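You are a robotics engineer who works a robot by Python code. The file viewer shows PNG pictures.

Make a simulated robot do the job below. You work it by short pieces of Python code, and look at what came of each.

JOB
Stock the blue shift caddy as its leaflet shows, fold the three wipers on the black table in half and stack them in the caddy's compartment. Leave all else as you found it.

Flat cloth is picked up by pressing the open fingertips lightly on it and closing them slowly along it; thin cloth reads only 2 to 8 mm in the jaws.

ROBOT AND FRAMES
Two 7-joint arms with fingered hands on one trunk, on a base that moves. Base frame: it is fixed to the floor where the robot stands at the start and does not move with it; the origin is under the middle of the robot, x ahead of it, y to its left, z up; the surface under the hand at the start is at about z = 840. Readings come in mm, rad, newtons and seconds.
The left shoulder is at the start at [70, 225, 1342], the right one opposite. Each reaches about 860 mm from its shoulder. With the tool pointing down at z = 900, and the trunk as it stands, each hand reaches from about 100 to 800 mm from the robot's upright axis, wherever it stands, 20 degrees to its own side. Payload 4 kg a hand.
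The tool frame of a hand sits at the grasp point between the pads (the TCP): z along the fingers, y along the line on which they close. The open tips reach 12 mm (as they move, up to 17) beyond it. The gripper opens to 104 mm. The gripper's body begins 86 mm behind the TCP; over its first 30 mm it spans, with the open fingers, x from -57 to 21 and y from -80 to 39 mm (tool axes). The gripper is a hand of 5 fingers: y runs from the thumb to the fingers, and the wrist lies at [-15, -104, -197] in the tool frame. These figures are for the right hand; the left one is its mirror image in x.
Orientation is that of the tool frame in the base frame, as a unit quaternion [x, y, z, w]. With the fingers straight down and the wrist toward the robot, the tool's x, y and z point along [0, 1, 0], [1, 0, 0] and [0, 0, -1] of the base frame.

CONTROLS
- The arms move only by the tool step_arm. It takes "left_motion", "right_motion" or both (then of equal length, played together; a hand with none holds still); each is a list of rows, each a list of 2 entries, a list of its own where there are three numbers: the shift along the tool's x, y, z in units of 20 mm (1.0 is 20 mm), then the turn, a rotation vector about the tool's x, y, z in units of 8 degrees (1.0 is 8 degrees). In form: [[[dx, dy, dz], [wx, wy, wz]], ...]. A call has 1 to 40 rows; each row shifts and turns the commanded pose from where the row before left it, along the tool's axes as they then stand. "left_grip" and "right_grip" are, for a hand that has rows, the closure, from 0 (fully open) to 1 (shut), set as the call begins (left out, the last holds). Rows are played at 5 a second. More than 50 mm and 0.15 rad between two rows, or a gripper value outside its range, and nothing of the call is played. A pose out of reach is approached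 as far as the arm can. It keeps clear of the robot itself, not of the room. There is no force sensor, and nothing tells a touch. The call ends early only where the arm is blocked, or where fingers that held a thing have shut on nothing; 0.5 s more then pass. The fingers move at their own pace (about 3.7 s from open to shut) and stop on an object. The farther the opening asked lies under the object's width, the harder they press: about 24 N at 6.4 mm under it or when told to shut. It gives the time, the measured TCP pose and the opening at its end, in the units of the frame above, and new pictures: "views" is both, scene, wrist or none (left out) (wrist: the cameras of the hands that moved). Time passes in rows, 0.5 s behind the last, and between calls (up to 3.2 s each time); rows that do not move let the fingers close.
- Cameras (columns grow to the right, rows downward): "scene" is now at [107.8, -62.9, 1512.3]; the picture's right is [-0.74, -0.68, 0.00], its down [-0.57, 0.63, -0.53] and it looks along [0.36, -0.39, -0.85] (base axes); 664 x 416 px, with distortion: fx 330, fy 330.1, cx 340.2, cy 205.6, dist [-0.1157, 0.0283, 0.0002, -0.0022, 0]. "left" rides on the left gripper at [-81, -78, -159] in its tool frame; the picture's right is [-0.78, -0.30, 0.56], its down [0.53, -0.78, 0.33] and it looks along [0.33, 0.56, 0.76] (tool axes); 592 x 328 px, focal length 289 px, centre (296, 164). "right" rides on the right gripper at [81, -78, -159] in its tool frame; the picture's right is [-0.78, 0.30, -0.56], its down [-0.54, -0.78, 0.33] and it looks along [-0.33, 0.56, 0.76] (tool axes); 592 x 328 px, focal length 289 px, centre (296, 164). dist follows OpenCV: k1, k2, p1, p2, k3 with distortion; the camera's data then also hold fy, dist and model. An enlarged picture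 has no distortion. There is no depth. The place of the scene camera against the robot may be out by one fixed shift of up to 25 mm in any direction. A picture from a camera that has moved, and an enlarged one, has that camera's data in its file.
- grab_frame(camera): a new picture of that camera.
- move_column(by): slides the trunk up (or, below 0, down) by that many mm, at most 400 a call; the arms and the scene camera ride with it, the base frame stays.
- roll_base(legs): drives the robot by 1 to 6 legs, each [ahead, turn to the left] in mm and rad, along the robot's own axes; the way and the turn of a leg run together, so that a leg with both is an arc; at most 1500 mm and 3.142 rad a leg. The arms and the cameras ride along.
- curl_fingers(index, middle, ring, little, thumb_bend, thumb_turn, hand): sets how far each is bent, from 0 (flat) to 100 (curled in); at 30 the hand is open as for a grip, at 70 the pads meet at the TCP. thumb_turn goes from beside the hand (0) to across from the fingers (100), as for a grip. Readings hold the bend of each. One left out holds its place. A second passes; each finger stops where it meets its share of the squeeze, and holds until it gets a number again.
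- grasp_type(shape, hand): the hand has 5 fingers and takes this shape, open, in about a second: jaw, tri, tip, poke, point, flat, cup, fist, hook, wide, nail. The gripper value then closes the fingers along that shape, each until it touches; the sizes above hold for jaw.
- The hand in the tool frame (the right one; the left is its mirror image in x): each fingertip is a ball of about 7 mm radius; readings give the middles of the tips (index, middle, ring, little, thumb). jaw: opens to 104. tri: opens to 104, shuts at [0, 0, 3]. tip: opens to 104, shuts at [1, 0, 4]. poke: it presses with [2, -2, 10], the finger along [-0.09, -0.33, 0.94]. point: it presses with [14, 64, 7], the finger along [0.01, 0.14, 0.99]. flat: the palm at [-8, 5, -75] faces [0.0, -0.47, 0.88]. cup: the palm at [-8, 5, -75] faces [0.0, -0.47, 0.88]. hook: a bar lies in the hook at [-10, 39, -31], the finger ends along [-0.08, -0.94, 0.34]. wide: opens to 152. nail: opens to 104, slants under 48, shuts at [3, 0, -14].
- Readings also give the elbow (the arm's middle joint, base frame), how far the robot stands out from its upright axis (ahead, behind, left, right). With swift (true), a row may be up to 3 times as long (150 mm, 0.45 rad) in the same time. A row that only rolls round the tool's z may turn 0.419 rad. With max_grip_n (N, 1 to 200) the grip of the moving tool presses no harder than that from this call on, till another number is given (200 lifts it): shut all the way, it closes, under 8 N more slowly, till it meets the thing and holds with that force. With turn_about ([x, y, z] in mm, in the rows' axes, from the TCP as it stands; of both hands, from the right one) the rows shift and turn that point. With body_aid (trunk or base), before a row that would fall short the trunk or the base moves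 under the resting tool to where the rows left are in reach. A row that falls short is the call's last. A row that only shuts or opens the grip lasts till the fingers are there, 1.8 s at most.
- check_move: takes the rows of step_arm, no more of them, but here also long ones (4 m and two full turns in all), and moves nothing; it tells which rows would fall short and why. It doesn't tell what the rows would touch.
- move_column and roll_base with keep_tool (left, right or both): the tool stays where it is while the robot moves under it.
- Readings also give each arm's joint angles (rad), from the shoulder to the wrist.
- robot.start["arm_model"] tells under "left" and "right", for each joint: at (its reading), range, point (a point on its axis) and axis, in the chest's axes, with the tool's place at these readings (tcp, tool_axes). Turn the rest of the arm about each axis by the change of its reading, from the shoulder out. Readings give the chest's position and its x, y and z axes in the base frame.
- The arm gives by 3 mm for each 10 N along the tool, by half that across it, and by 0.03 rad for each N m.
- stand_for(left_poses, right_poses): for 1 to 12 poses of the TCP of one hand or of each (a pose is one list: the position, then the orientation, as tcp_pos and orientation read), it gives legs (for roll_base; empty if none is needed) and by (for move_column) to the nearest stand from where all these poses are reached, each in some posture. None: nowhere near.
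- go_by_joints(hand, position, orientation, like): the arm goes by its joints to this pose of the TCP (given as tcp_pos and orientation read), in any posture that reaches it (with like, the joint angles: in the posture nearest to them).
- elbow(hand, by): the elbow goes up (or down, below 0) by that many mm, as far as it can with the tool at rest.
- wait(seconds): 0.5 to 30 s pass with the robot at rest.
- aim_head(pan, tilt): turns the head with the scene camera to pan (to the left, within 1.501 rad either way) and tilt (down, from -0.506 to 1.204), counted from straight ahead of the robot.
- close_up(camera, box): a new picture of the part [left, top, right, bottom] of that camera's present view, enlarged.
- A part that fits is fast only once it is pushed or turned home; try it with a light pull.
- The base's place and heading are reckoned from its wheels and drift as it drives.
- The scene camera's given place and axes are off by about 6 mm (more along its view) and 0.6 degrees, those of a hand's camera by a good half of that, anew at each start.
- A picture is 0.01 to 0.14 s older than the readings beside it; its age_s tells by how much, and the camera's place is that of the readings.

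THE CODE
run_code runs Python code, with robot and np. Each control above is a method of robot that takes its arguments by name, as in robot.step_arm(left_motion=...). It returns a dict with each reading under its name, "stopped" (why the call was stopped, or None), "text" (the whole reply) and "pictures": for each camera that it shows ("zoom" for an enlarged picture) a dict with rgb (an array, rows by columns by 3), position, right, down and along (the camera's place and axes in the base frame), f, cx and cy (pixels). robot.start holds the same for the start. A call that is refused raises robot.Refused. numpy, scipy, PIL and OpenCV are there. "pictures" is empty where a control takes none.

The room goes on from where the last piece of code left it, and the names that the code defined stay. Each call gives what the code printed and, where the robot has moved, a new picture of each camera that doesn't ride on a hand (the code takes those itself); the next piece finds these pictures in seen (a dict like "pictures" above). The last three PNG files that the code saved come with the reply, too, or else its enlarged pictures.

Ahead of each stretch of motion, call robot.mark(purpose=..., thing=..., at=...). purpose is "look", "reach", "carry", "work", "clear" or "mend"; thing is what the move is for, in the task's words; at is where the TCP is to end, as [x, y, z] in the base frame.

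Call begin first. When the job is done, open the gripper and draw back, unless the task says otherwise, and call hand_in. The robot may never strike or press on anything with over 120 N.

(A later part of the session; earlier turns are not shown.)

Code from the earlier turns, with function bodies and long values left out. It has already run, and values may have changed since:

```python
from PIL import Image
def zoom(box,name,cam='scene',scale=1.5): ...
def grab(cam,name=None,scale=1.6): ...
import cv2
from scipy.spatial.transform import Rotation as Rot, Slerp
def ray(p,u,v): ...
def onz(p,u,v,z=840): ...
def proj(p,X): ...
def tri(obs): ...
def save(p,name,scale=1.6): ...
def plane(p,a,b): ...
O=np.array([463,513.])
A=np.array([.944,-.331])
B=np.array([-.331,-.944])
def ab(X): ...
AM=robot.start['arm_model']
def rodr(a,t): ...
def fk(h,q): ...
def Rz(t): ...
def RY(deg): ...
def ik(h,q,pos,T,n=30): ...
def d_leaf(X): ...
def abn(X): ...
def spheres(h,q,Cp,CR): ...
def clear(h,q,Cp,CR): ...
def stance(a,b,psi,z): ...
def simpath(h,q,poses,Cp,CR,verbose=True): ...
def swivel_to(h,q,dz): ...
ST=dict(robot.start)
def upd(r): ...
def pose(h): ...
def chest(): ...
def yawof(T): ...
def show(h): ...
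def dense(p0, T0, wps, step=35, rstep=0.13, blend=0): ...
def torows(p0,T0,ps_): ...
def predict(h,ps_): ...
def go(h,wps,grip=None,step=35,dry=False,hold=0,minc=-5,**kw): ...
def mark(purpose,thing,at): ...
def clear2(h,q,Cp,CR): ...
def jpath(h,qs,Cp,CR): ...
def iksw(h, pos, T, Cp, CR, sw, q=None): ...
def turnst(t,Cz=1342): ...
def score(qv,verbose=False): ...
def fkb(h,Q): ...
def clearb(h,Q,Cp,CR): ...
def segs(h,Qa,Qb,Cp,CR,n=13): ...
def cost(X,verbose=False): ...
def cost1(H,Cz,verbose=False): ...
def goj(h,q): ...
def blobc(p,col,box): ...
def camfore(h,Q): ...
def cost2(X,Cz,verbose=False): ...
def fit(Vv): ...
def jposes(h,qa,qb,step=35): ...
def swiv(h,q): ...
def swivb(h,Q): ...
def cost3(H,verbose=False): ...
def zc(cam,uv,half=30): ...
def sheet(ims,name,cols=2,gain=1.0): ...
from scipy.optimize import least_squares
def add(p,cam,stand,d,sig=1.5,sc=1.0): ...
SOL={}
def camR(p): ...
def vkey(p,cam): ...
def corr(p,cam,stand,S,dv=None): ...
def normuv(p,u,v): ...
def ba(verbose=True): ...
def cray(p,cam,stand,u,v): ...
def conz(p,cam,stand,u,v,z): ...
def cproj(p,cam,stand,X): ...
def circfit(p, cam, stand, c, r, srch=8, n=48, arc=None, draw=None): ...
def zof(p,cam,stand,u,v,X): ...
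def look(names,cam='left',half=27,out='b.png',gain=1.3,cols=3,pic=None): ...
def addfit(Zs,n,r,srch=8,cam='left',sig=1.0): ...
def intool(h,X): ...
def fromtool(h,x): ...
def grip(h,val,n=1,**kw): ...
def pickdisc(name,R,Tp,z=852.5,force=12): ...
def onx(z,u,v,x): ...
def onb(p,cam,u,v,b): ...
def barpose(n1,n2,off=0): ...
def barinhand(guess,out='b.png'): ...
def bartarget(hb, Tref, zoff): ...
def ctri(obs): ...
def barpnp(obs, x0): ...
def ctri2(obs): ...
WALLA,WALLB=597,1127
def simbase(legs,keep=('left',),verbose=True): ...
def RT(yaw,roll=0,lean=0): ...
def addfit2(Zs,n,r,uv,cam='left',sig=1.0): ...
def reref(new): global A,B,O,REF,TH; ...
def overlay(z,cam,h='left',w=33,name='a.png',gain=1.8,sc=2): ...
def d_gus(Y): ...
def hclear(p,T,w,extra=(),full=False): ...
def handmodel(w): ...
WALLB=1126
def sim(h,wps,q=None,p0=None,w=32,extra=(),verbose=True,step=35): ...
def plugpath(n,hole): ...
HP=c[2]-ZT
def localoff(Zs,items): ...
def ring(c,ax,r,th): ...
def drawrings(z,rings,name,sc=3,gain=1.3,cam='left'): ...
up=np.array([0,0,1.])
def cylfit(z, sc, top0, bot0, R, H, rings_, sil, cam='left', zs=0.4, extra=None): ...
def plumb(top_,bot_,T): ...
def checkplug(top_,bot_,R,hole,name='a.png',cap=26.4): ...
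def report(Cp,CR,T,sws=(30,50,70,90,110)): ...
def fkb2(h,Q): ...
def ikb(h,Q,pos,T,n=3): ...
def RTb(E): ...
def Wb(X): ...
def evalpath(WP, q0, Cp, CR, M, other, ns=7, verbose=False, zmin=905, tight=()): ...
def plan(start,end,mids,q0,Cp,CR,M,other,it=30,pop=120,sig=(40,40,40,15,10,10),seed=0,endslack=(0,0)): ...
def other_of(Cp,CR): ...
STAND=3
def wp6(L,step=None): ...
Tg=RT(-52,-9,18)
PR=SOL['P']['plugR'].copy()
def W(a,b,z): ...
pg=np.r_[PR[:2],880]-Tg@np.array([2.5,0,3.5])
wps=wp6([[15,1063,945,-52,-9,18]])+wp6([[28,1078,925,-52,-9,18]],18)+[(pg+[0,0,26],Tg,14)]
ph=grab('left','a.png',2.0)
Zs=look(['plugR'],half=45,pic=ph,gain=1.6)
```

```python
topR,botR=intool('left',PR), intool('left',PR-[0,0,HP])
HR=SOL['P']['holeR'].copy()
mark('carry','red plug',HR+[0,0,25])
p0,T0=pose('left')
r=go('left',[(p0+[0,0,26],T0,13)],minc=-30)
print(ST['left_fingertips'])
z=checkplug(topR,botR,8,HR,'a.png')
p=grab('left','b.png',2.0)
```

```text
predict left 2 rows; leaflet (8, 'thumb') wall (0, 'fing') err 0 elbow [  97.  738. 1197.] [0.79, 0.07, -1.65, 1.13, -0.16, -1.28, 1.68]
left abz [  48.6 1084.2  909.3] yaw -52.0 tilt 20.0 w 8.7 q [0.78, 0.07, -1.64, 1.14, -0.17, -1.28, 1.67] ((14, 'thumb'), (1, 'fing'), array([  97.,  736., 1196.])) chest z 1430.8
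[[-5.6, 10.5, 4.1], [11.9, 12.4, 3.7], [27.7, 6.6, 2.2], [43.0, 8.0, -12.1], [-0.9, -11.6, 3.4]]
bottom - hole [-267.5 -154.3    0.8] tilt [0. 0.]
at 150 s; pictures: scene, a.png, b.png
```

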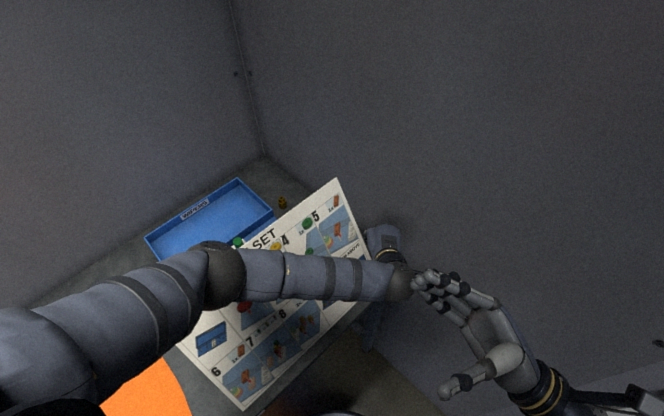

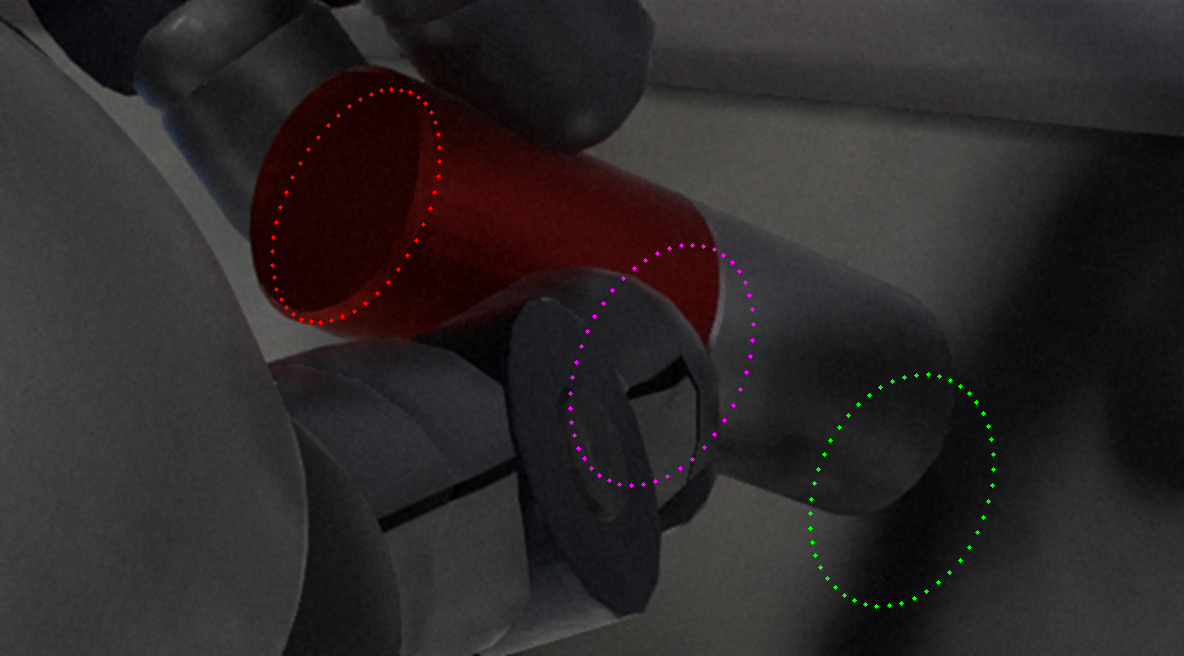

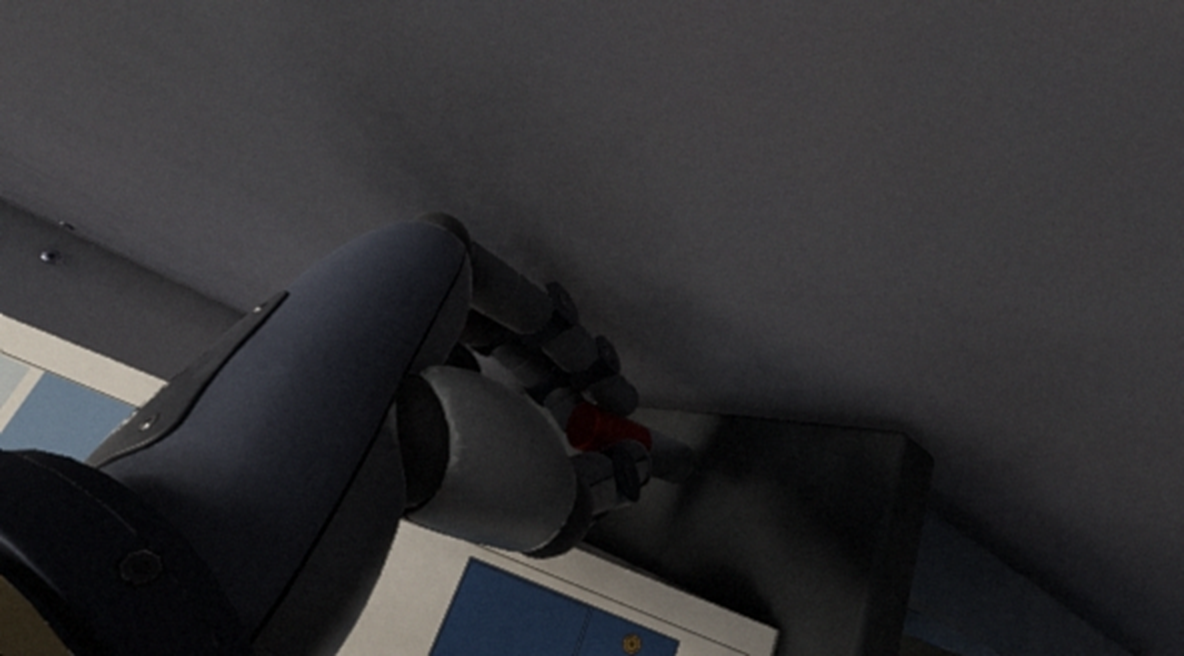

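```python
zs_=[zc('left',cproj(p,'left',STAND,fromtool('left',0.6*topR+0.4*botR))[0]+[-3,-4],28) for i in range(4)]
z=dict(zs_[0]); z['rgb']=np.mean([q_['rgb'] for q_ in zs_],0)
im=cv2.resize(np.clip((z['rgb']/255)**0.7*255*1.5,0,255).astype('uint8'),None,fx=2,fy=2,interpolation=cv2.INTER_CUBIC); Image.fromarray(im).save('a.png')
```

```text
at 150 s; pictures: a.png
```

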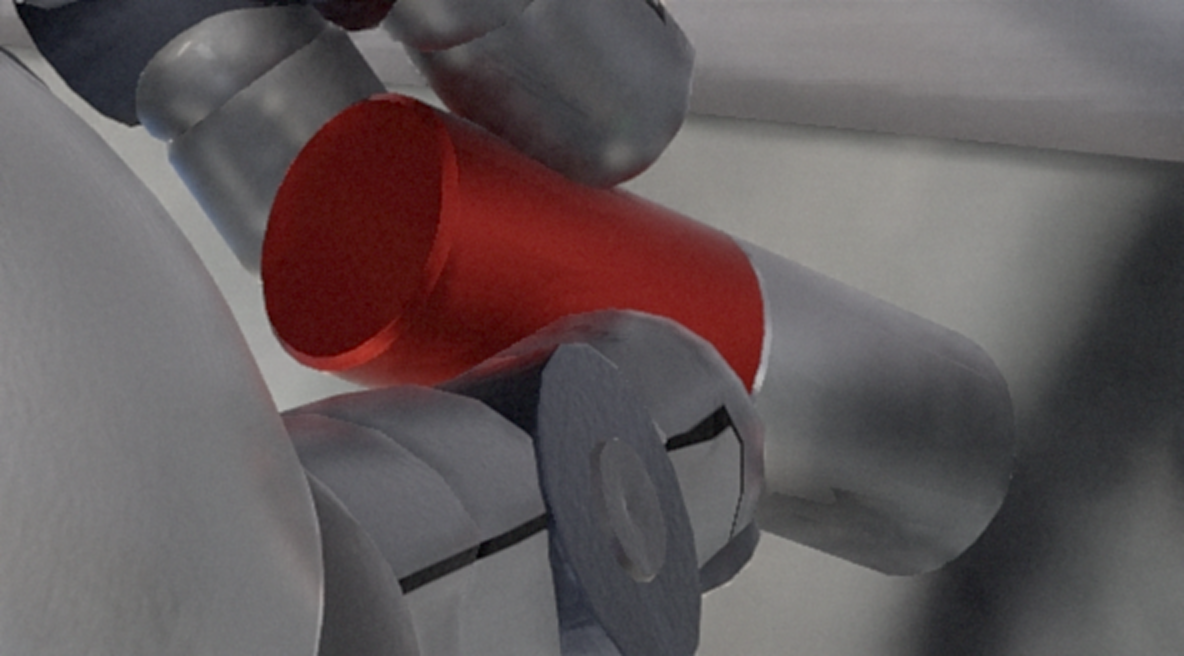

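```python
r1=[(385,96),(420,108),(440,150),(441,200),(426,265),(395,318),(350,350),(315,357),(282,335),(264,280),(268,225),(295,160),(340,112)]
r2=[(738,243),(757,275),(765,320),(760,360),(752,390)]
r3=[(975,345),(1003,385),(1014,430),(1008,485),(985,530),(950,562),(915,575)]
sil=[(450,116),(520,147),(620,188),(700,226),(800,268),(900,312),(950,334),(340,375),(780,537),(830,555),(870,569)]
tR,bR=cylfit(z,2,topR,botR,8,HP,[(r1,0,0.05,7.5,0.2),(r2,26.4,0.3,8,0.1),(r3,49.9,0.3,8,0.15)],sil,zs=1.0)
print(tR,bR,(bR-tR)/HP)
tw,bw=fromtool('left',tR),fromtool('left',bR); ax=(tw-bw)/HP
drawrings(z,[(tw,ax,7.4,(255,0,0)),(tw-26.4*ax,ax,8,(255,0,255)),(bw+0.6*ax,ax,8,(0,255,0))],'a.png',gain=2,sc=2)
Tp=plumb(tR,bR,RT(-125,-9,18)); print(Rot.from_matrix(RY(-125).T@Tp).as_euler('XYZ',degrees=True))
for t in ST['left_fingertips']:
    d=np.array(t)-tR; a_=(bR-tR)/HP; print(round(d@a_,1), round(np.linalg.norm(d-a_*(d@a_)),1))
```

```text
rms 0.75 tilt deg [-1.4  5.9] sd [0.39, 0.2] rings [0.0, 7.64, 26.2, 8.04, 50.08, 7.98] top moved [ 3.5 -2.3 -0.9] bottom moved [ 4.7 -7.4 -0.6]
[ 6.3  6.4 -5. ] [-2.1 -4.  43.7] [-0.2 -0.2  1. ]
[-12.    9.7   0.2]
9.9 11.9
6.2 10.2
3.4 22.4
-13.2 35.1
13.0 16.6
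at 150 s; pictures: a.png
```

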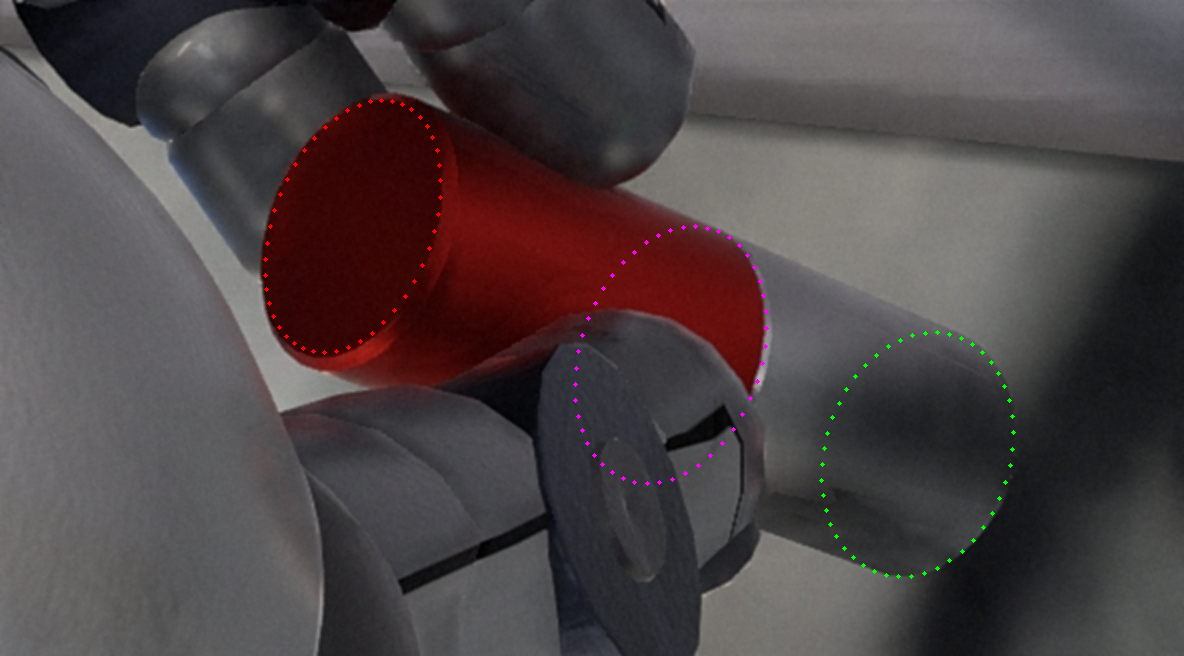

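```python
tR,bR=cylfit(z,2,topR,botR,8,HP,[(r1,0,0.05,7.5,0.2),(r2,26.4,0.3,8,0.1),(r3,49.9,0.3,8,0.15)],sil,zs=0.15)
print(tR,bR)
for t in ST['left_fingertips']:
    d=np.array(t)-tR; a_=(bR-tR)/HP; print(round(d@a_,1), round(np.linalg.norm(d-a_*(d@a_)),1))
def plugclear(wps,pts,r=8):
    p0,T0=pose('left'); out=[]
    for w in wps:
        m=[999,999]
        for p,T in dense(p0,T0,[w],8):
            Y=abn(np.array([p+T@x for x in pts])); m=np.minimum(m,[(np.minimum(d_leaf(Y),d_gus(Y))-r).min(),(np.minimum(WALLA-Y[:,0],WALLB-Y[:,1])-r).min()])
        out.append(m.round().tolist()); p0,T0=w[0],w[1]
    return out
back=[[32,1080,935,-52,-9,18],[18,1066,975,-54,-9,18],[45,1060,1060,-68,-6,14],[110,1045,1165,-85,-3,10],[215,1010,1175,-95,0,10],[290,900,1110,-110,-9,12],[275,858,980,-122,-9.7,12],[256,851,930,-125,-9.7,12]]
wps=wp6(back)
q=sim('left',wps,w=10)
print(plugclear(wps,[bR,(tR+bR)/2]))
```

```text
rms 0.81 tilt deg [-1.8  6. ] sd [0.32, 0.17] rings [0.01, 7.55, 26.09, 8.03, 50.01, 7.95] top moved [ 2.4 -1.6 -0.1] bottom moved [ 4.  -6.9  0.2]
[ 5.6  5.8 -6.2] [-2.5 -4.4 42.6]
10.8 11.7
7.2 11.3
4.4 23.2
-12.1 35.9
13.8 15.7
[  32. 1080.  935.] err 0 hand 2 arm leaf/wall/other/body [ 44. 110.  75. 143.] sw 66 [0.8, 0.08, -1.63, 1.25, -0.15, -1.37, 1.64]
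[  18. 1066.  975.] err 0 hand 15 arm leaf/wall/other/body [ 42. 118.  40. 148.] sw 66 [0.83, 0.14, -1.62, 1.45, -0.13, -1.48, 1.58]
[  45. 1060. 1060.] err 0 hand 25 arm leaf/wall/other/body [ 44. 135.  32. 160.] sw 73 [0.99, 0.39, -1.55, 1.79, 0.11, -1.33, 1.34]
[ 110. 1045. 1165.] err 0 hand 28 arm leaf/wall/other/body [ 99. 155.  46. 197.] sw 82 [1.25, 0.7, -1.46, 1.93, 0.66, -1.01, 0.9]
[ 215. 1010. 1175.] err 0 hand 40 arm leaf/wall/other/body [189. 173. 143. 250.] sw 89 [1.33, 0.95, -1.5, 1.77, 1.24, -0.67, 0.23]
[ 290.  900. 1110.] err 0 hand 69 arm leaf/wall/other/body [185. 213. 263. 268.] sw 98 [1.14, 1.25, -1.5, 1.74, 1.83, -0.45, -0.78]
[275. 858. 980.] err 0 hand 48 arm leaf/wall/other/body [120. 212. 306. 277.] sw 101 [0.71, 1.14, -1.31, 1.49, 2.31, -0.49, -1.63]
[256. 851. 930.] err 0 hand 44 arm leaf/wall/other/body [ 90. 215. 306. 288.] sw 100 [0.6, 1.05, -1.26, 1.39, 2.37, -0.5, -1.81]
[[26.0, 30.0], [24.0, 36.0], [33.0, 48.0], [51.0, 54.0], [16.0, 72.0], [46.0, 110.0], [116.0, 215.0], [121.0, 255.0]]
at 150 s; pictures: none, as the robot has not moved
```

```python
print(np.round(AM['left']['range'],2).tolist())
Tp=plumb(tR,bR,RT(-122,-9.7,12))
pa=HR+[0,0,9]-Tp@bR
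print(ab(pa))
back=[[32,1080,935,-52,-9,18],[18,1066,975,-54,-9,18],[45,1060,1060,-68,-6,14],[105,1045,1172,-85,-3,10],[215,1010,1185,-95,0,10],[285,905,1110,-110,-9,12],[262,856,985,-120,-9.7,12]]
wps=wp6(back[:1],16)+wp6(back[1:2],24)+wp6(back[2:],42)+[(pa+[0,0,25],Tp,25),(pa,Tp,13)]
ex=[(287.4,850.5,8,900),(326.3,850.6,8,900),(272,783.7,4,889),(312,783.7,4,889)]
q=sim('left',wps,w=10,extra=ex)
print(plugclear(wps,[bR,(tR+bR)/2]))
print(hclear(pa-[0,0,26],Tp,25,ex,True))
go('left',wps,dry=True)
```

```text
[[-1.15, 2.97], [-0.4, 2.57], [-2.57, 2.57], [0.03, 2.51], [-2.86, 2.86], [-2.01, 2.01], [-3.0, 3.0]]
[252.8 844.4 918. ]
[  32. 1080.  935.] err 0 hand 2 arm leaf/wall/other/body [ 44. 110.  75. 143.] sw 66 [0.8, 0.08, -1.63, 1.25, -0.15, -1.37, 1.64]
[  18. 1066.  975.] err 0 hand 15 arm leaf/wall/other/body [ 42. 118.  40. 148.] sw 66 [0.83, 0.14, -1.62, 1.45, -0.13, -1.48, 1.58]
[  45. 1060. 1060.] err 0 hand 25 arm leaf/wall/other/body [ 44. 135.  32. 160.] sw 73 [0.99, 0.39, -1.55, 1.79, 0.11, -1.33, 1.34]
[ 105. 1045. 1172.] err 0 hand 28 arm leaf/wall/other/body [ 99. 155.  45. 197.] sw 82 [1.26, 0.69, -1.45, 1.94, 0.67, -1.04, 0.9]
[ 215. 1010. 1185.] err 0 hand 40 arm leaf/wall/other/body [194. 173. 143. 249.] sw 88 [1.34, 0.96, -1.48, 1.77, 1.26, -0.69, 0.22]
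[ 285.  905. 1110.] err 0 hand 73 arm leaf/wall/other/body [182. 212. 265. 267.] sw 97 [1.13, 1.24, -1.49, 1.75, 1.78, -0.45, -0.74]
[262. 856. 985.] err 0 hand 31 arm leaf/wall/other/body [107. 228. 306. 275.] sw 102 [0.71, 1.16, -1.32, 1.57, 2.25, -0.41, -1.53]
[253. 844. 943.] err 0 hand 28 arm leaf/wall/other/body [ 89. 231. 306. 276.] sw 102 [0.59, 1.1, -1.26, 1.48, 2.32, -0.43, -1.7]
[253. 844. 918.] err 0 hand 19 arm leaf/wall/other/body [ 79. 234. 306. 276.] sw 101 [0.54, 1.04, -1.23, 1.4, 2.36, -0.45, -1.78]
[[26.0, 32.0], [25.0, 40.0], [38.0, 49.0], [53.0, 57.0], [27.0, 81.0], [57.0, 130.0], [112.0, 219.0], [128.0, 262.0], [124.0, 268.0]]
[(np.float64(52.4), [-85.0, -86.0, -170.0]), (np.float64(233.9), [26.0, 44.0, -38.0]), (np.float64(5.6), [28.0, 8.0, 0.0])]
predict left 26 rows; leaflet (17, 'fing') wall (2, 'fing') err 0 elbow [ 253.  476. 1280.] [0.56, 1.05, -1.25, 1.4, 2.38, -0.44, -1.79]
every row is in reach
left fingertips at the last pose, as now bent (base frame): [[410.0, -370.0, 914.0], [420.0, -385.0, 918.0], [435.0, -392.0, 922.0], [444.0, -401.0, 937.0], [431.0, -361.0, 912.0]]
at 150 s; pictures: scene
```

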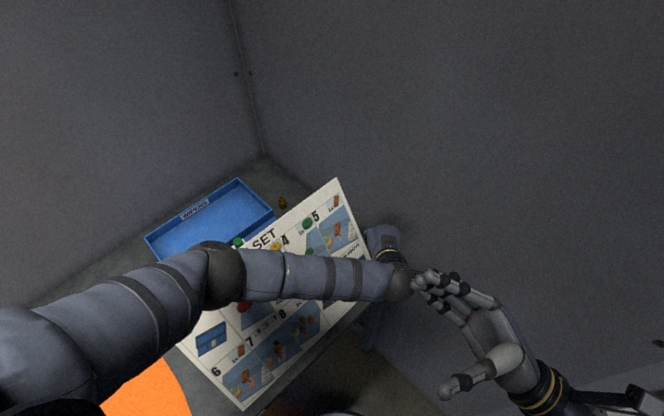

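```python
Tp=plumb(tR,bR,RT(-127,-9.7,12))
pa=HR+[0,0,9]-Tp@bR
print(hclear(pa-[0,0,26],Tp,25,ex,True))
back[-1]=[264,854,985,-123,-9.7,12]
wps=wp6(back[:1],16)+wp6(back[1:2],24)+wp6(back[2:],42)+[(pa+[0,0,22],Tp,25),(pa,Tp,12)]
r=go('left',wps,minc=-10)
print(ST['left_fingertips'])
z=checkplug(tR,bR,8,HR,'a.png')
ph=grab('left','b.png',2.0)
Zs=look(['holeR','bpn','bpf','bpr','pegn','pegf'],pic=ph,out='c.png')
```

```text
[(np.float64(66.3), [-85.0, -86.0, -170.0]), (np.float64(228.4), [15.0, -104.0, -197.0]), (np.float64(7.7), [28.0, 8.0, 0.0])]
predict left 26 rows; leaflet (17, 'fing') wall (2, 'fing') err 0 elbow [ 254.  484. 1279.] [0.59, 1.03, -1.26, 1.35, 2.39, -0.54, -1.86]
left abz [252.4 844.2 917.1] yaw -126.9 tilt 15.1 w 8.9 q [0.58, 1.03, -1.25, 1.35, 2.39, -0.53, -1.87] ((53, 'cam'), (221, 'fing'), array([ 253.,  483., 1278.])) chest z 1430.9
[[-7.2, 9.0, 3.2], [11.7, 10.5, 2.9], [27.7, 6.6, 2.2], [43.0, 8.0, -12.1], [-0.1, -12.4, 2.5]]
bottom - hole [-0.8  0.3  8.1] tilt [-0.2  0.3]
pegf out of view [357.  374.6]
at 156 s; pictures: scene, a.png, b.png, c.png
```

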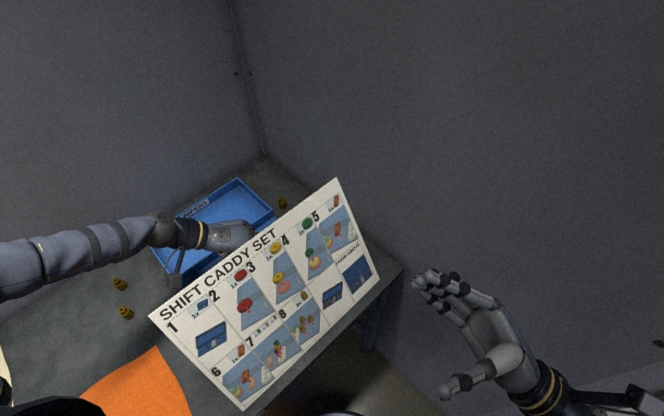

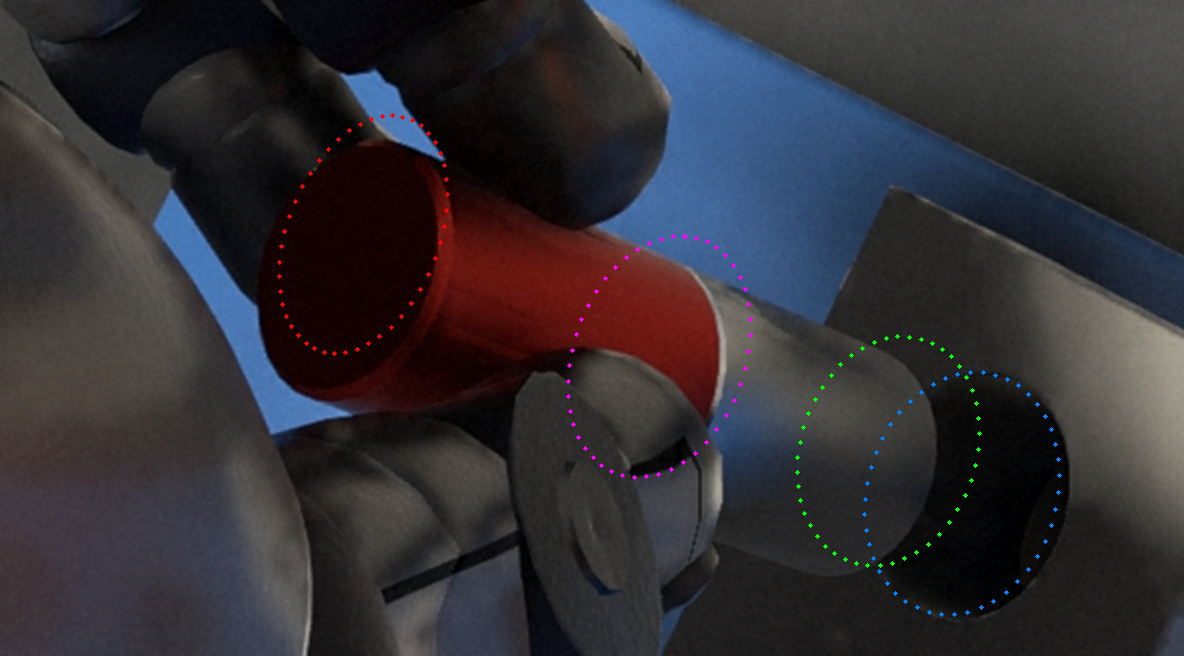

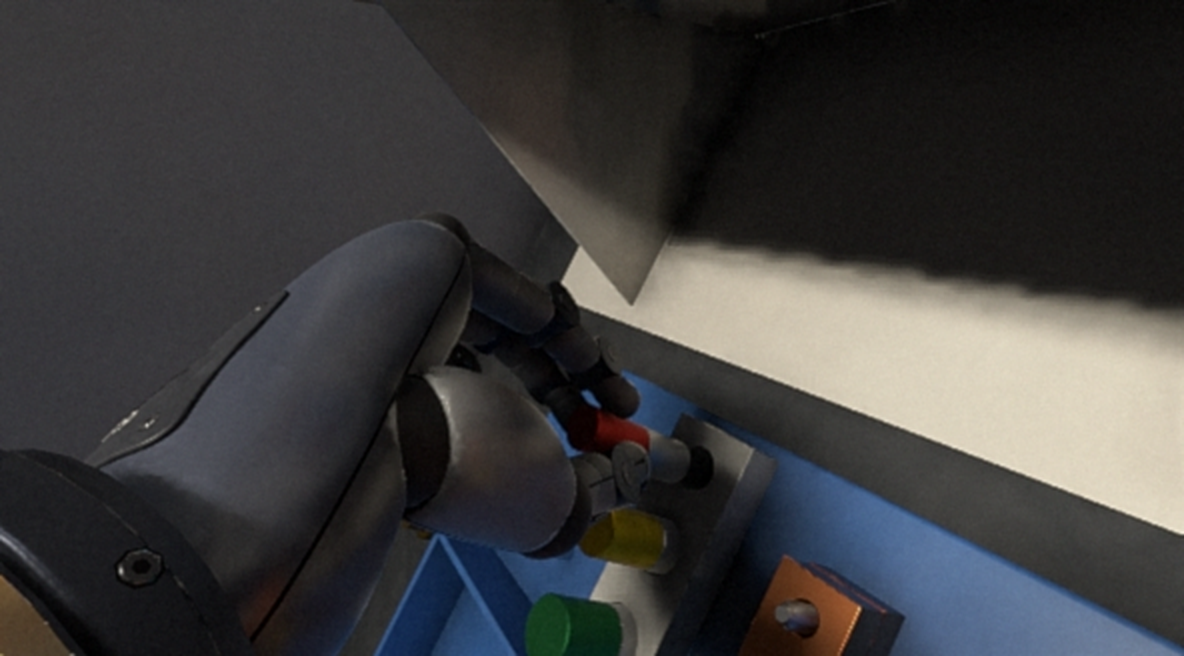

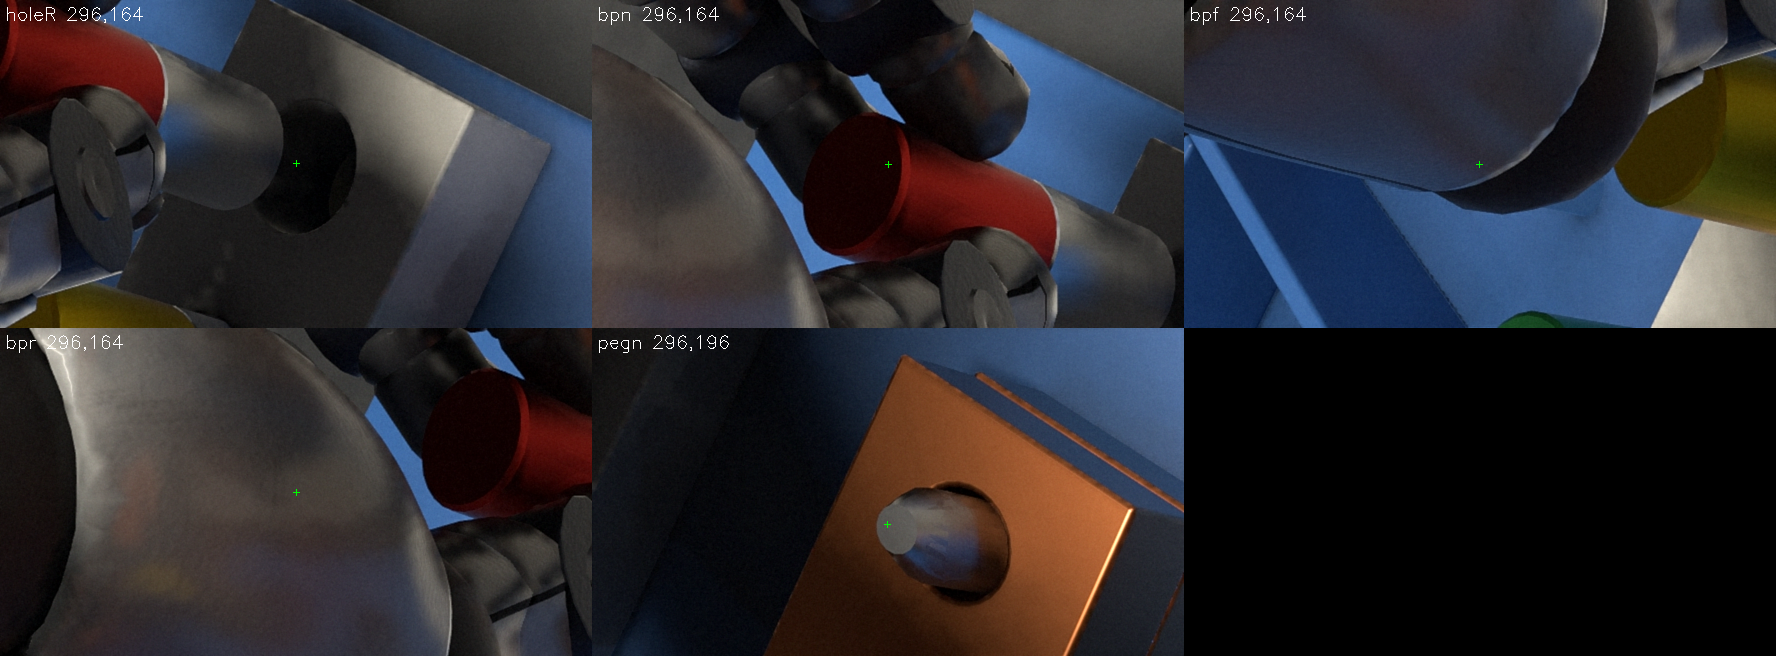

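```python
def sharp(uv,half,name='a.png',cam='left',gam=0.7,gain=1.2,n=3,sc=2):
    zs_=[zc(cam,uv,half) for i in range(n)]
    z=dict(zs_[0]); z['rgb']=np.mean([q_['rgb'] for q_ in zs_],0)
    if name: Image.fromarray(cv2.resize(np.clip((z['rgb']/255)**gam*255*gain,0,255).astype('uint8'),None,fx=sc,fy=sc,interpolation=cv2.INTER_CUBIC)).save(name)
    return z
z=sharp(cproj(ph,'left',STAND,fromtool('left',0.5*tR+0.5*bR))[0]+[0,2],28,gam=0.6)
```

```text
at 156 s; pictures: a.png
```

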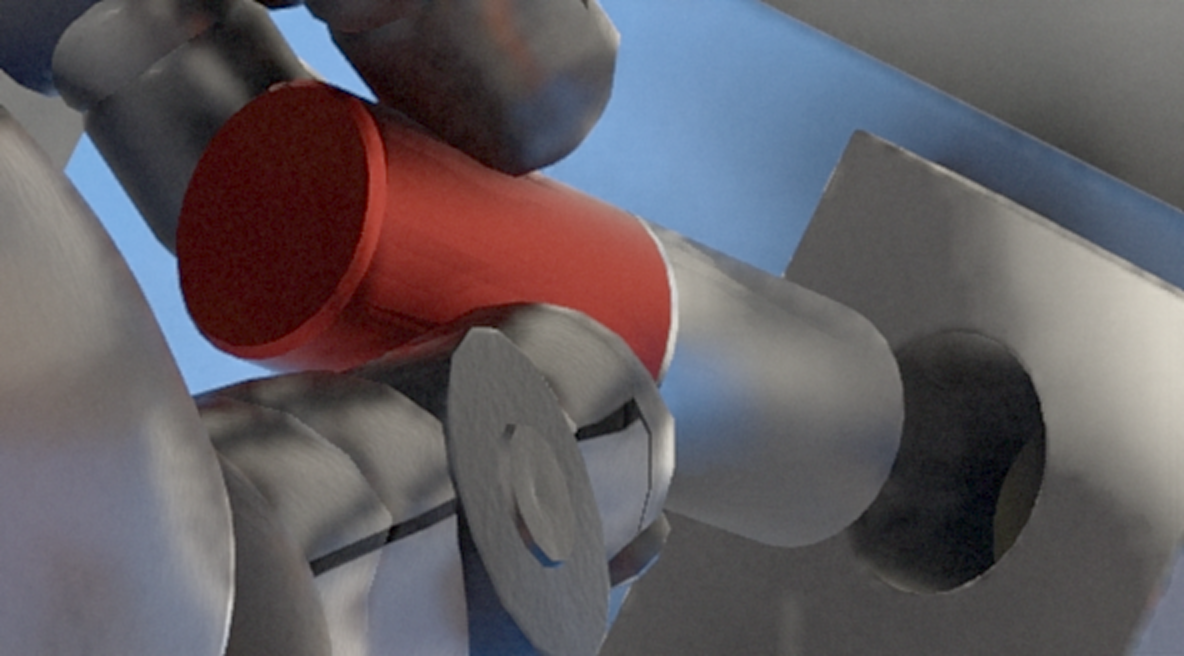

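```python
r1=[(305,84),(340,94),(362,130),(368,185),(357,245),(330,298),(292,335),(250,346),(210,335),(185,300),(178,245),(192,178),(225,122),(265,93)]
r2=[(637,217),(658,247),(670,290),(669,335),(658,378)]
r3=[(858,313),(888,350),(903,400),(898,450),(878,497),(845,530),(800,546)]
sil=[(375,103),(540,174),(600,200),(700,243),(780,278),(830,300),(260,362),(280,369),(670,510),(720,528),(760,541)]
hp=[(950,330),(1000,342),(1030,380),(1045,430),(1040,490),(1015,545),(975,582),(930,593),(885,578),(855,548),(905,345)]
Hp=np.array([conz(z,'left',STAND,u/2,v/2,HR[2]) for u,v in hp]); 
rr=least_squares(lambda x:np.linalg.norm(Hp[:,:2]-x[:2],axis=1)-x[2],[HR[0],HR[1],8.6]); print('hole',rr.x-[HR[0],HR[1],0],rr.fun.std())
Hloc=np.r_[rr.x[:2],HR[2]]
for zs in (0.1,0.3,1,5):
    t2,b2=cylfit(z,2,tR,bR,8,HP,[(r1,0,0.05,7.55,0.1),(r2,26.1,0.2,8,0.1),(r3,50.0,0.2,7.97,0.1)],sil,zs=zs)
    a_=(b2-t2)/HP; print(zs,t2,b2,[round(np.linalg.norm((np.array(t)-t2)-a_*((np.array(t)-t2)@a_)),1) for t in ST['left_fingertips']],'bot-hole',fromtool('left',b2)-Hloc)
```

```text
hole [0.1 0.9 8.7] 0.1163793982475019
rms 0.72 tilt deg [0.8 3.7] sd [0.09, 0.25] rings [0.0, 7.58, 26.04, 8.02, 49.95, 7.97] top moved [ 2.  -0.6  0. ] bottom moved [ 1.2 -3.7  0.1]
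0.1 [ 7.3  4.5 -6.2] [ 1.2 -3.3 43.3] [np.float64(14.6), np.float64(9.1), np.float64(21.5), np.float64(34.8), np.float64(16.5)] bot-hole [ 0.3 -4.4  8.2]
rms 0.72 tilt deg [0.8 3.8] sd [0.09, 0.27] rings [0.01, 7.58, 26.04, 8.02, 49.95, 7.97] top moved [ 2.  -0.6  0. ] bottom moved [ 1.2 -3.7  0.2]
0.3 [ 7.3  4.5 -6.2] [ 1.2 -3.3 43.3] [np.float64(14.6), np.float64(9.1), np.float64(21.5), np.float64(34.8), np.float64(16.5)] bot-hole [ 0.3 -4.4  8.3]
rms 0.72 tilt deg [0.8 3.8] sd [0.1, 0.33] rings [0.01, 7.57, 26.03, 8.02, 49.95, 7.97] top moved [ 2.  -0.5  0.2] bottom moved [ 1.2 -3.6  0.3]
1 [ 7.2  4.4 -6.4] [ 1.1 -3.3 43.2] [np.float64(14.5), np.float64(9.2), np.float64(21.6), np.float64(34.9), np.float64(16.3)] bot-hole [ 0.3 -4.3  8.4]
rms 0.72 tilt deg [0.8 3.8] sd [0.1, 0.35] rings [0.01, 7.57, 26.03, 8.02, 49.95, 7.97] top moved [ 2.  -0.4  0.2] bottom moved [ 1.2 -3.5  0.3]
5 [ 7.2  4.4 -6.4] [ 1.1 -3.4 43.1] [np.float64(14.5), np.float64(9.3), np.float64(21.7), np.float64(34.9), np.float64(16.3)] bot-hole [ 0.3 -4.2  8.4]
at 156 s; pictures: none, as the robot has not moved
```

```python
tR,bR=t2.copy(),b2.copy()
p0,T0=pose('left'); Tp=plumb(tR,bR,T0)
pb=Hloc+[0,0,2.5]-Tp@bR
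print(ab(pb),hclear(pb-[0,0,19],Tp,25,ex,True))
r=go('left',[(pb,Tp,4)],minc=-10)
print(ST['left_fingertips'])
ph=grab('left')
z=sharp(cproj(ph,'left',STAND,fromtool('left',0.5*tR+0.5*bR))[0],28,gam=0.6)
tw,bw=fromtool('left',tR),fromtool('left',bR); ax=(tw-bw)/HP
drawrings(z,[(tw,ax,7.55,(255,0,0)),(tw-26.05*ax,ax,8,(255,0,255)),(bw+0.55*ax,ax,8,(0,255,0)),(Hloc,up,8.7,(0,128,255))],'b.png',gain=1.8,sc=2)
print(bw-Hloc,np.degrees(ax[:2]))
```

```text
[251.  843.1 911.7] [(np.float64(64.1), [-85.0, -86.0, -170.0]), (np.float64(230.0), [44.0, 38.0, -52.0]), (np.float64(8.8), [28.0, 8.0, 0.0])]
predict left 2 rows; leaflet (50, 'cam') wall (219, 'fing') err 0 elbow [ 258.  494. 1282.] [0.65, 1.02, -1.33, 1.34, 2.32, -0.54, -1.75]
left abz [251.8 844.3 912.5] yaw -126.4 tilt 11.5 w 8.6 q [0.64, 1.01, -1.32, 1.34, 2.32, -0.54, -1.75] ((50, 'cam'), (219, 'fing'), array([ 257.,  494., 1281.])) chest z 1430.9
[[-5.3, 10.1, 3.4], [11.7, 10.5, 2.9], [27.7, 6.6, 2.2], [43.0, 8.0, -12.1], [-0.1, -12.4, 2.5]]
[ 0.3 -1.5  3.3] [-0.   0.2]
at 157 s; pictures: scene, a.png, b.png
```

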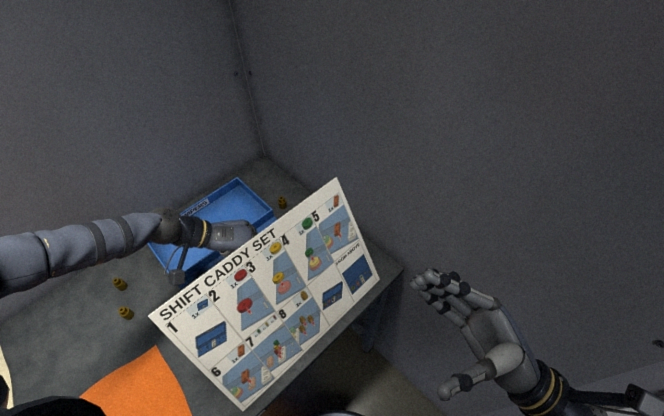

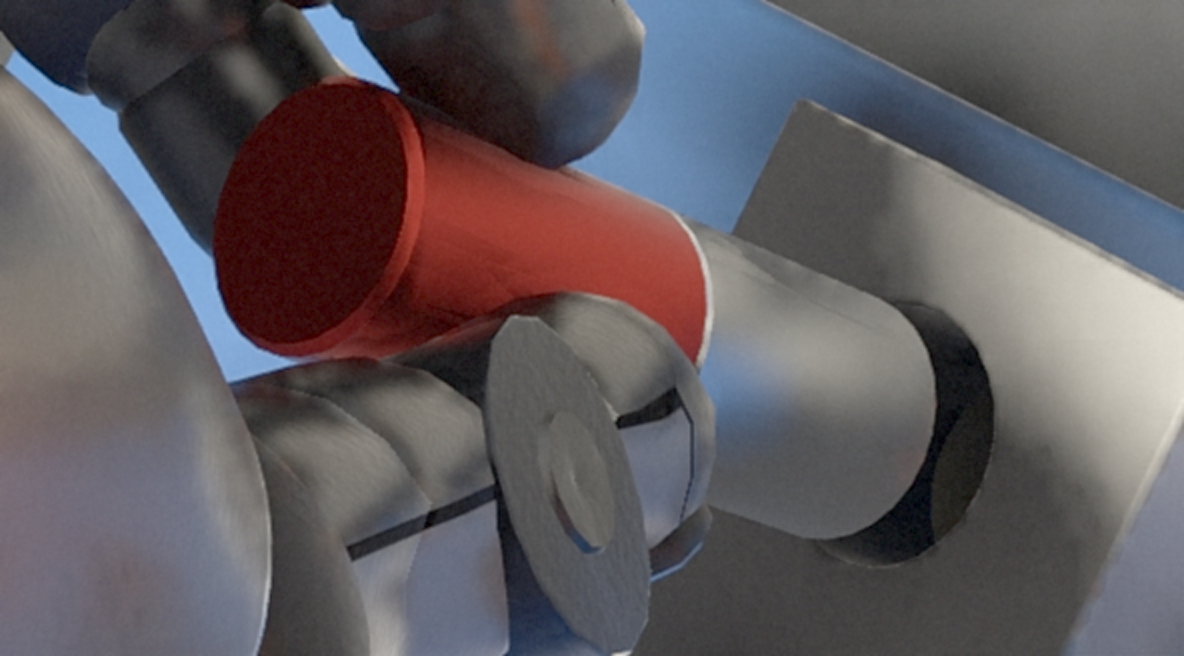

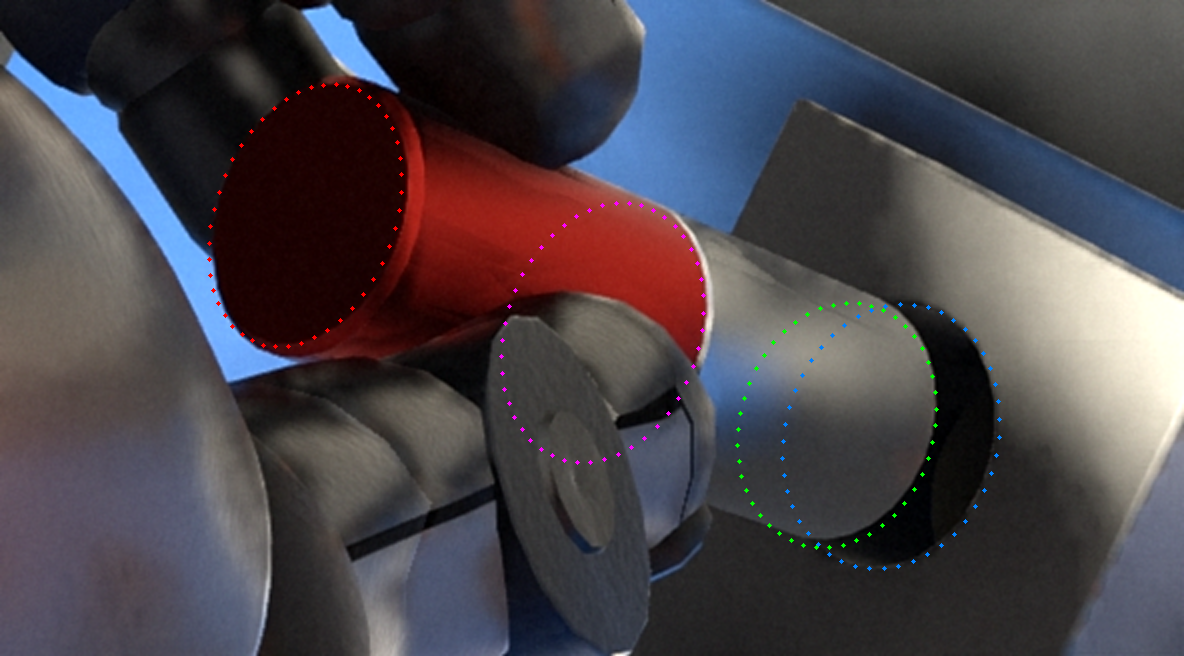

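```python
r1=[(345,82),(380,92),(402,128),(408,185),(396,245),(368,297),(328,332),(288,343),(248,330),(223,297),(216,242),(230,178),(263,122),(303,91)]
r2=[(676,213),(697,243),(707,285),(706,325),(697,360)]
r3=[(893,307),(921,340),(935,390),(931,440),(912,487),(878,522),(830,538)]
sil=[(410,98),(570,167),(630,192),(730,234),(800,264),(860,291),(300,359),(715,508),(760,525),(795,535)]
hp=[(905,302),(950,312),(980,352),(994,405),(989,462),(965,517),(925,554),(882,565),(840,556),(818,542)]
Hp=np.array([conz(z,'left',STAND,u/2,v/2,HR[2]) for u,v in hp]); 
rr=least_squares(lambda x:np.r_[np.linalg.norm(Hp[:,:2]-x[:2],axis=1)-x[2],(x[2]-8.66)*3],[HR[0],HR[1],8.6]); print('hole',rr.x-[HR[0],HR[1],0],rr.fun.std())
Hloc=np.r_[rr.x[:2],HR[2]]
for zs in (0.1,1):
    t2,b2=cylfit(z,2,tR,bR,8,HP,[(r1,0,0.05,7.55,0.1),(r2,26.1,0.2,8,0.1),(r3,50.0,0.2,7.97,0.1)],sil,zs=zs)
    a_=(b2-t2)/HP; print(zs,t2,b2,'bot-hole',fromtool('left',b2)-Hloc)
```

```text
hole [-0.1  0.7  8.7] 0.12319433586048566
rms 0.80 tilt deg [0.3 0.8] sd [0.1, 0.28] rings [0.02, 7.52, 25.91, 8.06, 49.86, 7.96] top moved [-0.3  0.5 -0. ] bottom moved [-0.5 -0.1  0. ]
0.1 [ 6.6  4.3 -6.5] [ 0.8 -2.9 43.1] bot-hole [ 0.  -1.3  3.3]
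rms 0.80 tilt deg [0.3 0.8] sd [0.1, 0.35] rings [0.02, 7.52, 25.91, 8.06, 49.86, 7.96] top moved [-0.3  0.5 -0. ] bottom moved [-0.5 -0.1 -0. ]
1 [ 6.6  4.3 -6.5] [ 0.8 -2.9 43.2] bot-hole [ 0.  -1.3  3.3]
at 157 s; pictures: none, as the robot has not moved
```

```python
tR,bR=t2.copy(),b2.copy()
p0,T0=pose('left'); Tp=plumb(tR,bR,T0)
pb=Hloc+[0,0,2.0]-Tp@bR
r=go('left',[(pb,Tp,4),(pb-[0,0,8],Tp,2.7)],minc=-10)
print(ST['left_fingertips'])
ph=grab('left')
z=sharp(cproj(ph,'left',STAND,fromtool('left',0.5*tR+0.5*bR))[0],28,gam=0.6,name=None)
tw,bw=fromtool('left',tR),fromtool('left',bR); ax=(tw-bw)/HP
drawrings(z,[(tw,ax,7.55,(255,0,0)),(tw-26.05*ax,ax,8,(255,0,255)),(bw+0.55*ax,ax,8,(0,255,0)),(Hloc,up,8.7,(0,128,255))],'b.png',gain=1.8,sc=2)
print(bw-Hloc,np.degrees(ax[:2]))
```

```text
predict left 4 rows; leaflet (49, 'cam') wall (218, 'fing') err 0 elbow [ 256.  499. 1277.] [0.65, 0.99, -1.33, 1.31, 2.31, -0.55, -1.75]
left abz [250.2 844.6 907.4] yaw -126.3 tilt 10.7 w 9.3 q [0.65, 1.0, -1.32, 1.32, 2.31, -0.55, -1.74] ((51, 'cam'), (217, 'fing'), array([ 255.,  498., 1278.])) chest z 1431.0
[[-6.1, 9.6, 4.4], [11.6, 13.6, 4.1], [27.7, 6.6, 2.2], [43.0, 8.0, -12.1], [-0.2, -11.2, 1.6]]
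[-1.6 -0.5 -1.9] [0.4 0. ]
at 158 s; pictures: scene, b.png
```

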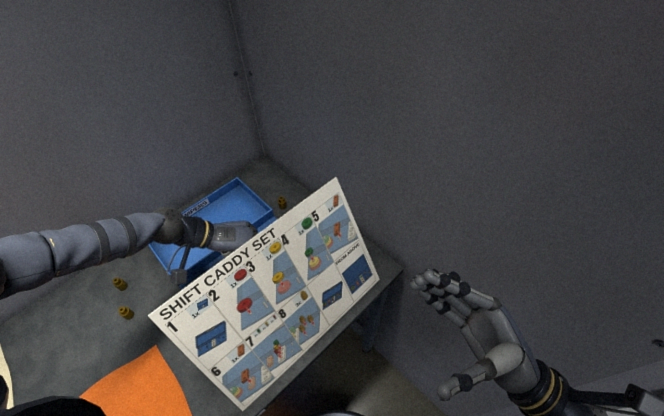

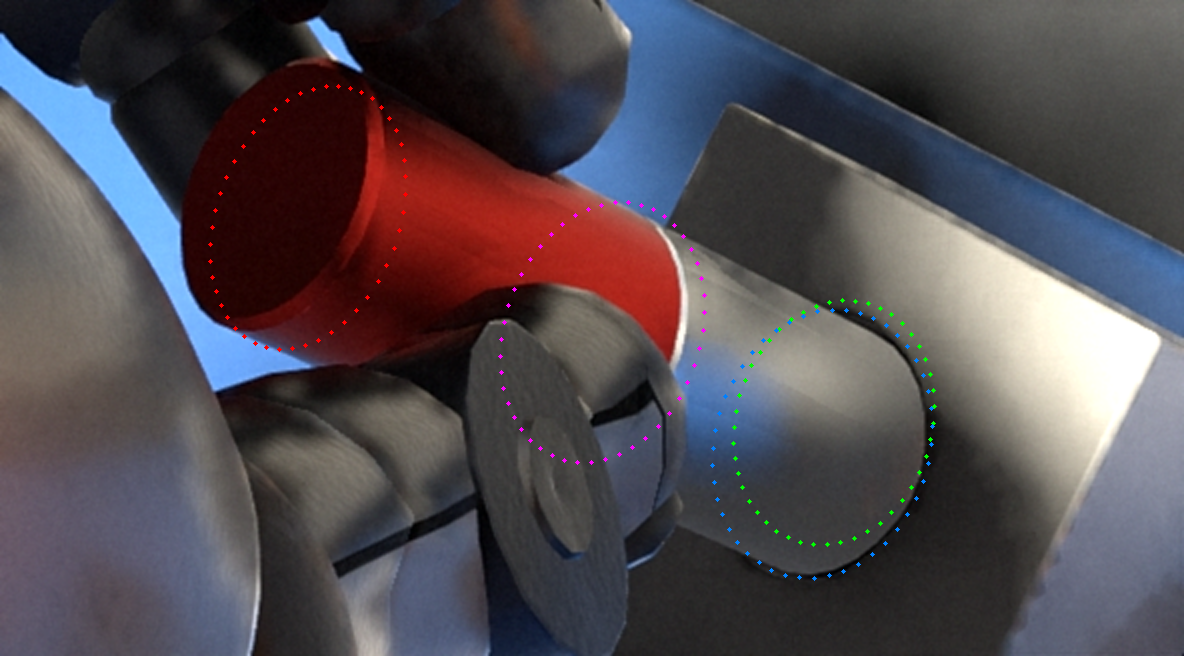

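```python
z=sharp(cproj(ph,'left',STAND,fromtool('left',0.5*tR+0.5*bR))[0],28,gam=0.6,gain=1.1)
print(r['text'][:1500])
```

```text
time_s: 157.7
left_tcp_pos: [420.1, -366.3, 907.4]
left_orientation: [0.884, -0.458, 0.015, 0.092]
left_gripper_width: 9.3
left_shape: jaw
left_bend: [68.0, 66.0, 70.0, 70.0, 67.0, 100.0]
left_fingertips: [[-6.1, 9.6, 4.4], [11.6, 13.6, 4.1], [27.7, 6.6, 2.2], [43.0, 8.0, -12.1], [-0.2, -11.2, 1.6]]
left_joint angles: [0.646, 0.997, -1.325, 1.316, 2.311, -0.553, -1.742]
left_elbow: [538.0, -40.0, 1278.0]
right_tcp_pos: [16.0, -253.3, 1256.3]
right_orientation: [0.541, 0.177, 0.806, -0.167]
right_gripper_width: 103.7
right_shape: jaw
right_bend: [30.0, 30.0, 30.0, 30.0, 30.0, 97.0]
right_fingertips: [[5.2, 58.0, 3.6], [-11.7, 58.3, 4.2], [-26.9, 59.3, 0.0], [-43.0, 56.4, -18.8], [-0.1, -58.5, 1.6]]
right_joint angles: [-0.595, 0.216, 0.021, 2.267, 2.119, -1.026, 0.03]
right_elbow: [-296.0, 38.0, 1153.0]
left joints allow a turn about the tool's z of: [2.443, -1.222]
trunk travel left (down, up): [-926.0, 14.0]
robot x, y, heading: [16.8, 22.0, -1.323]
stands out: [540.0, 270.0, 560.0, 360.0]
chest position: [13.0, 21.9, 1431.0]
chest axes: [[0.2507, -0.9681, 0.0005], [0.9681, 0.2507, 0.0006], [-0.0007, 0.0003, 1.0]]
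head pan, tilt: [0.199, 0.902]
at 158 s; pictures: a.png
```

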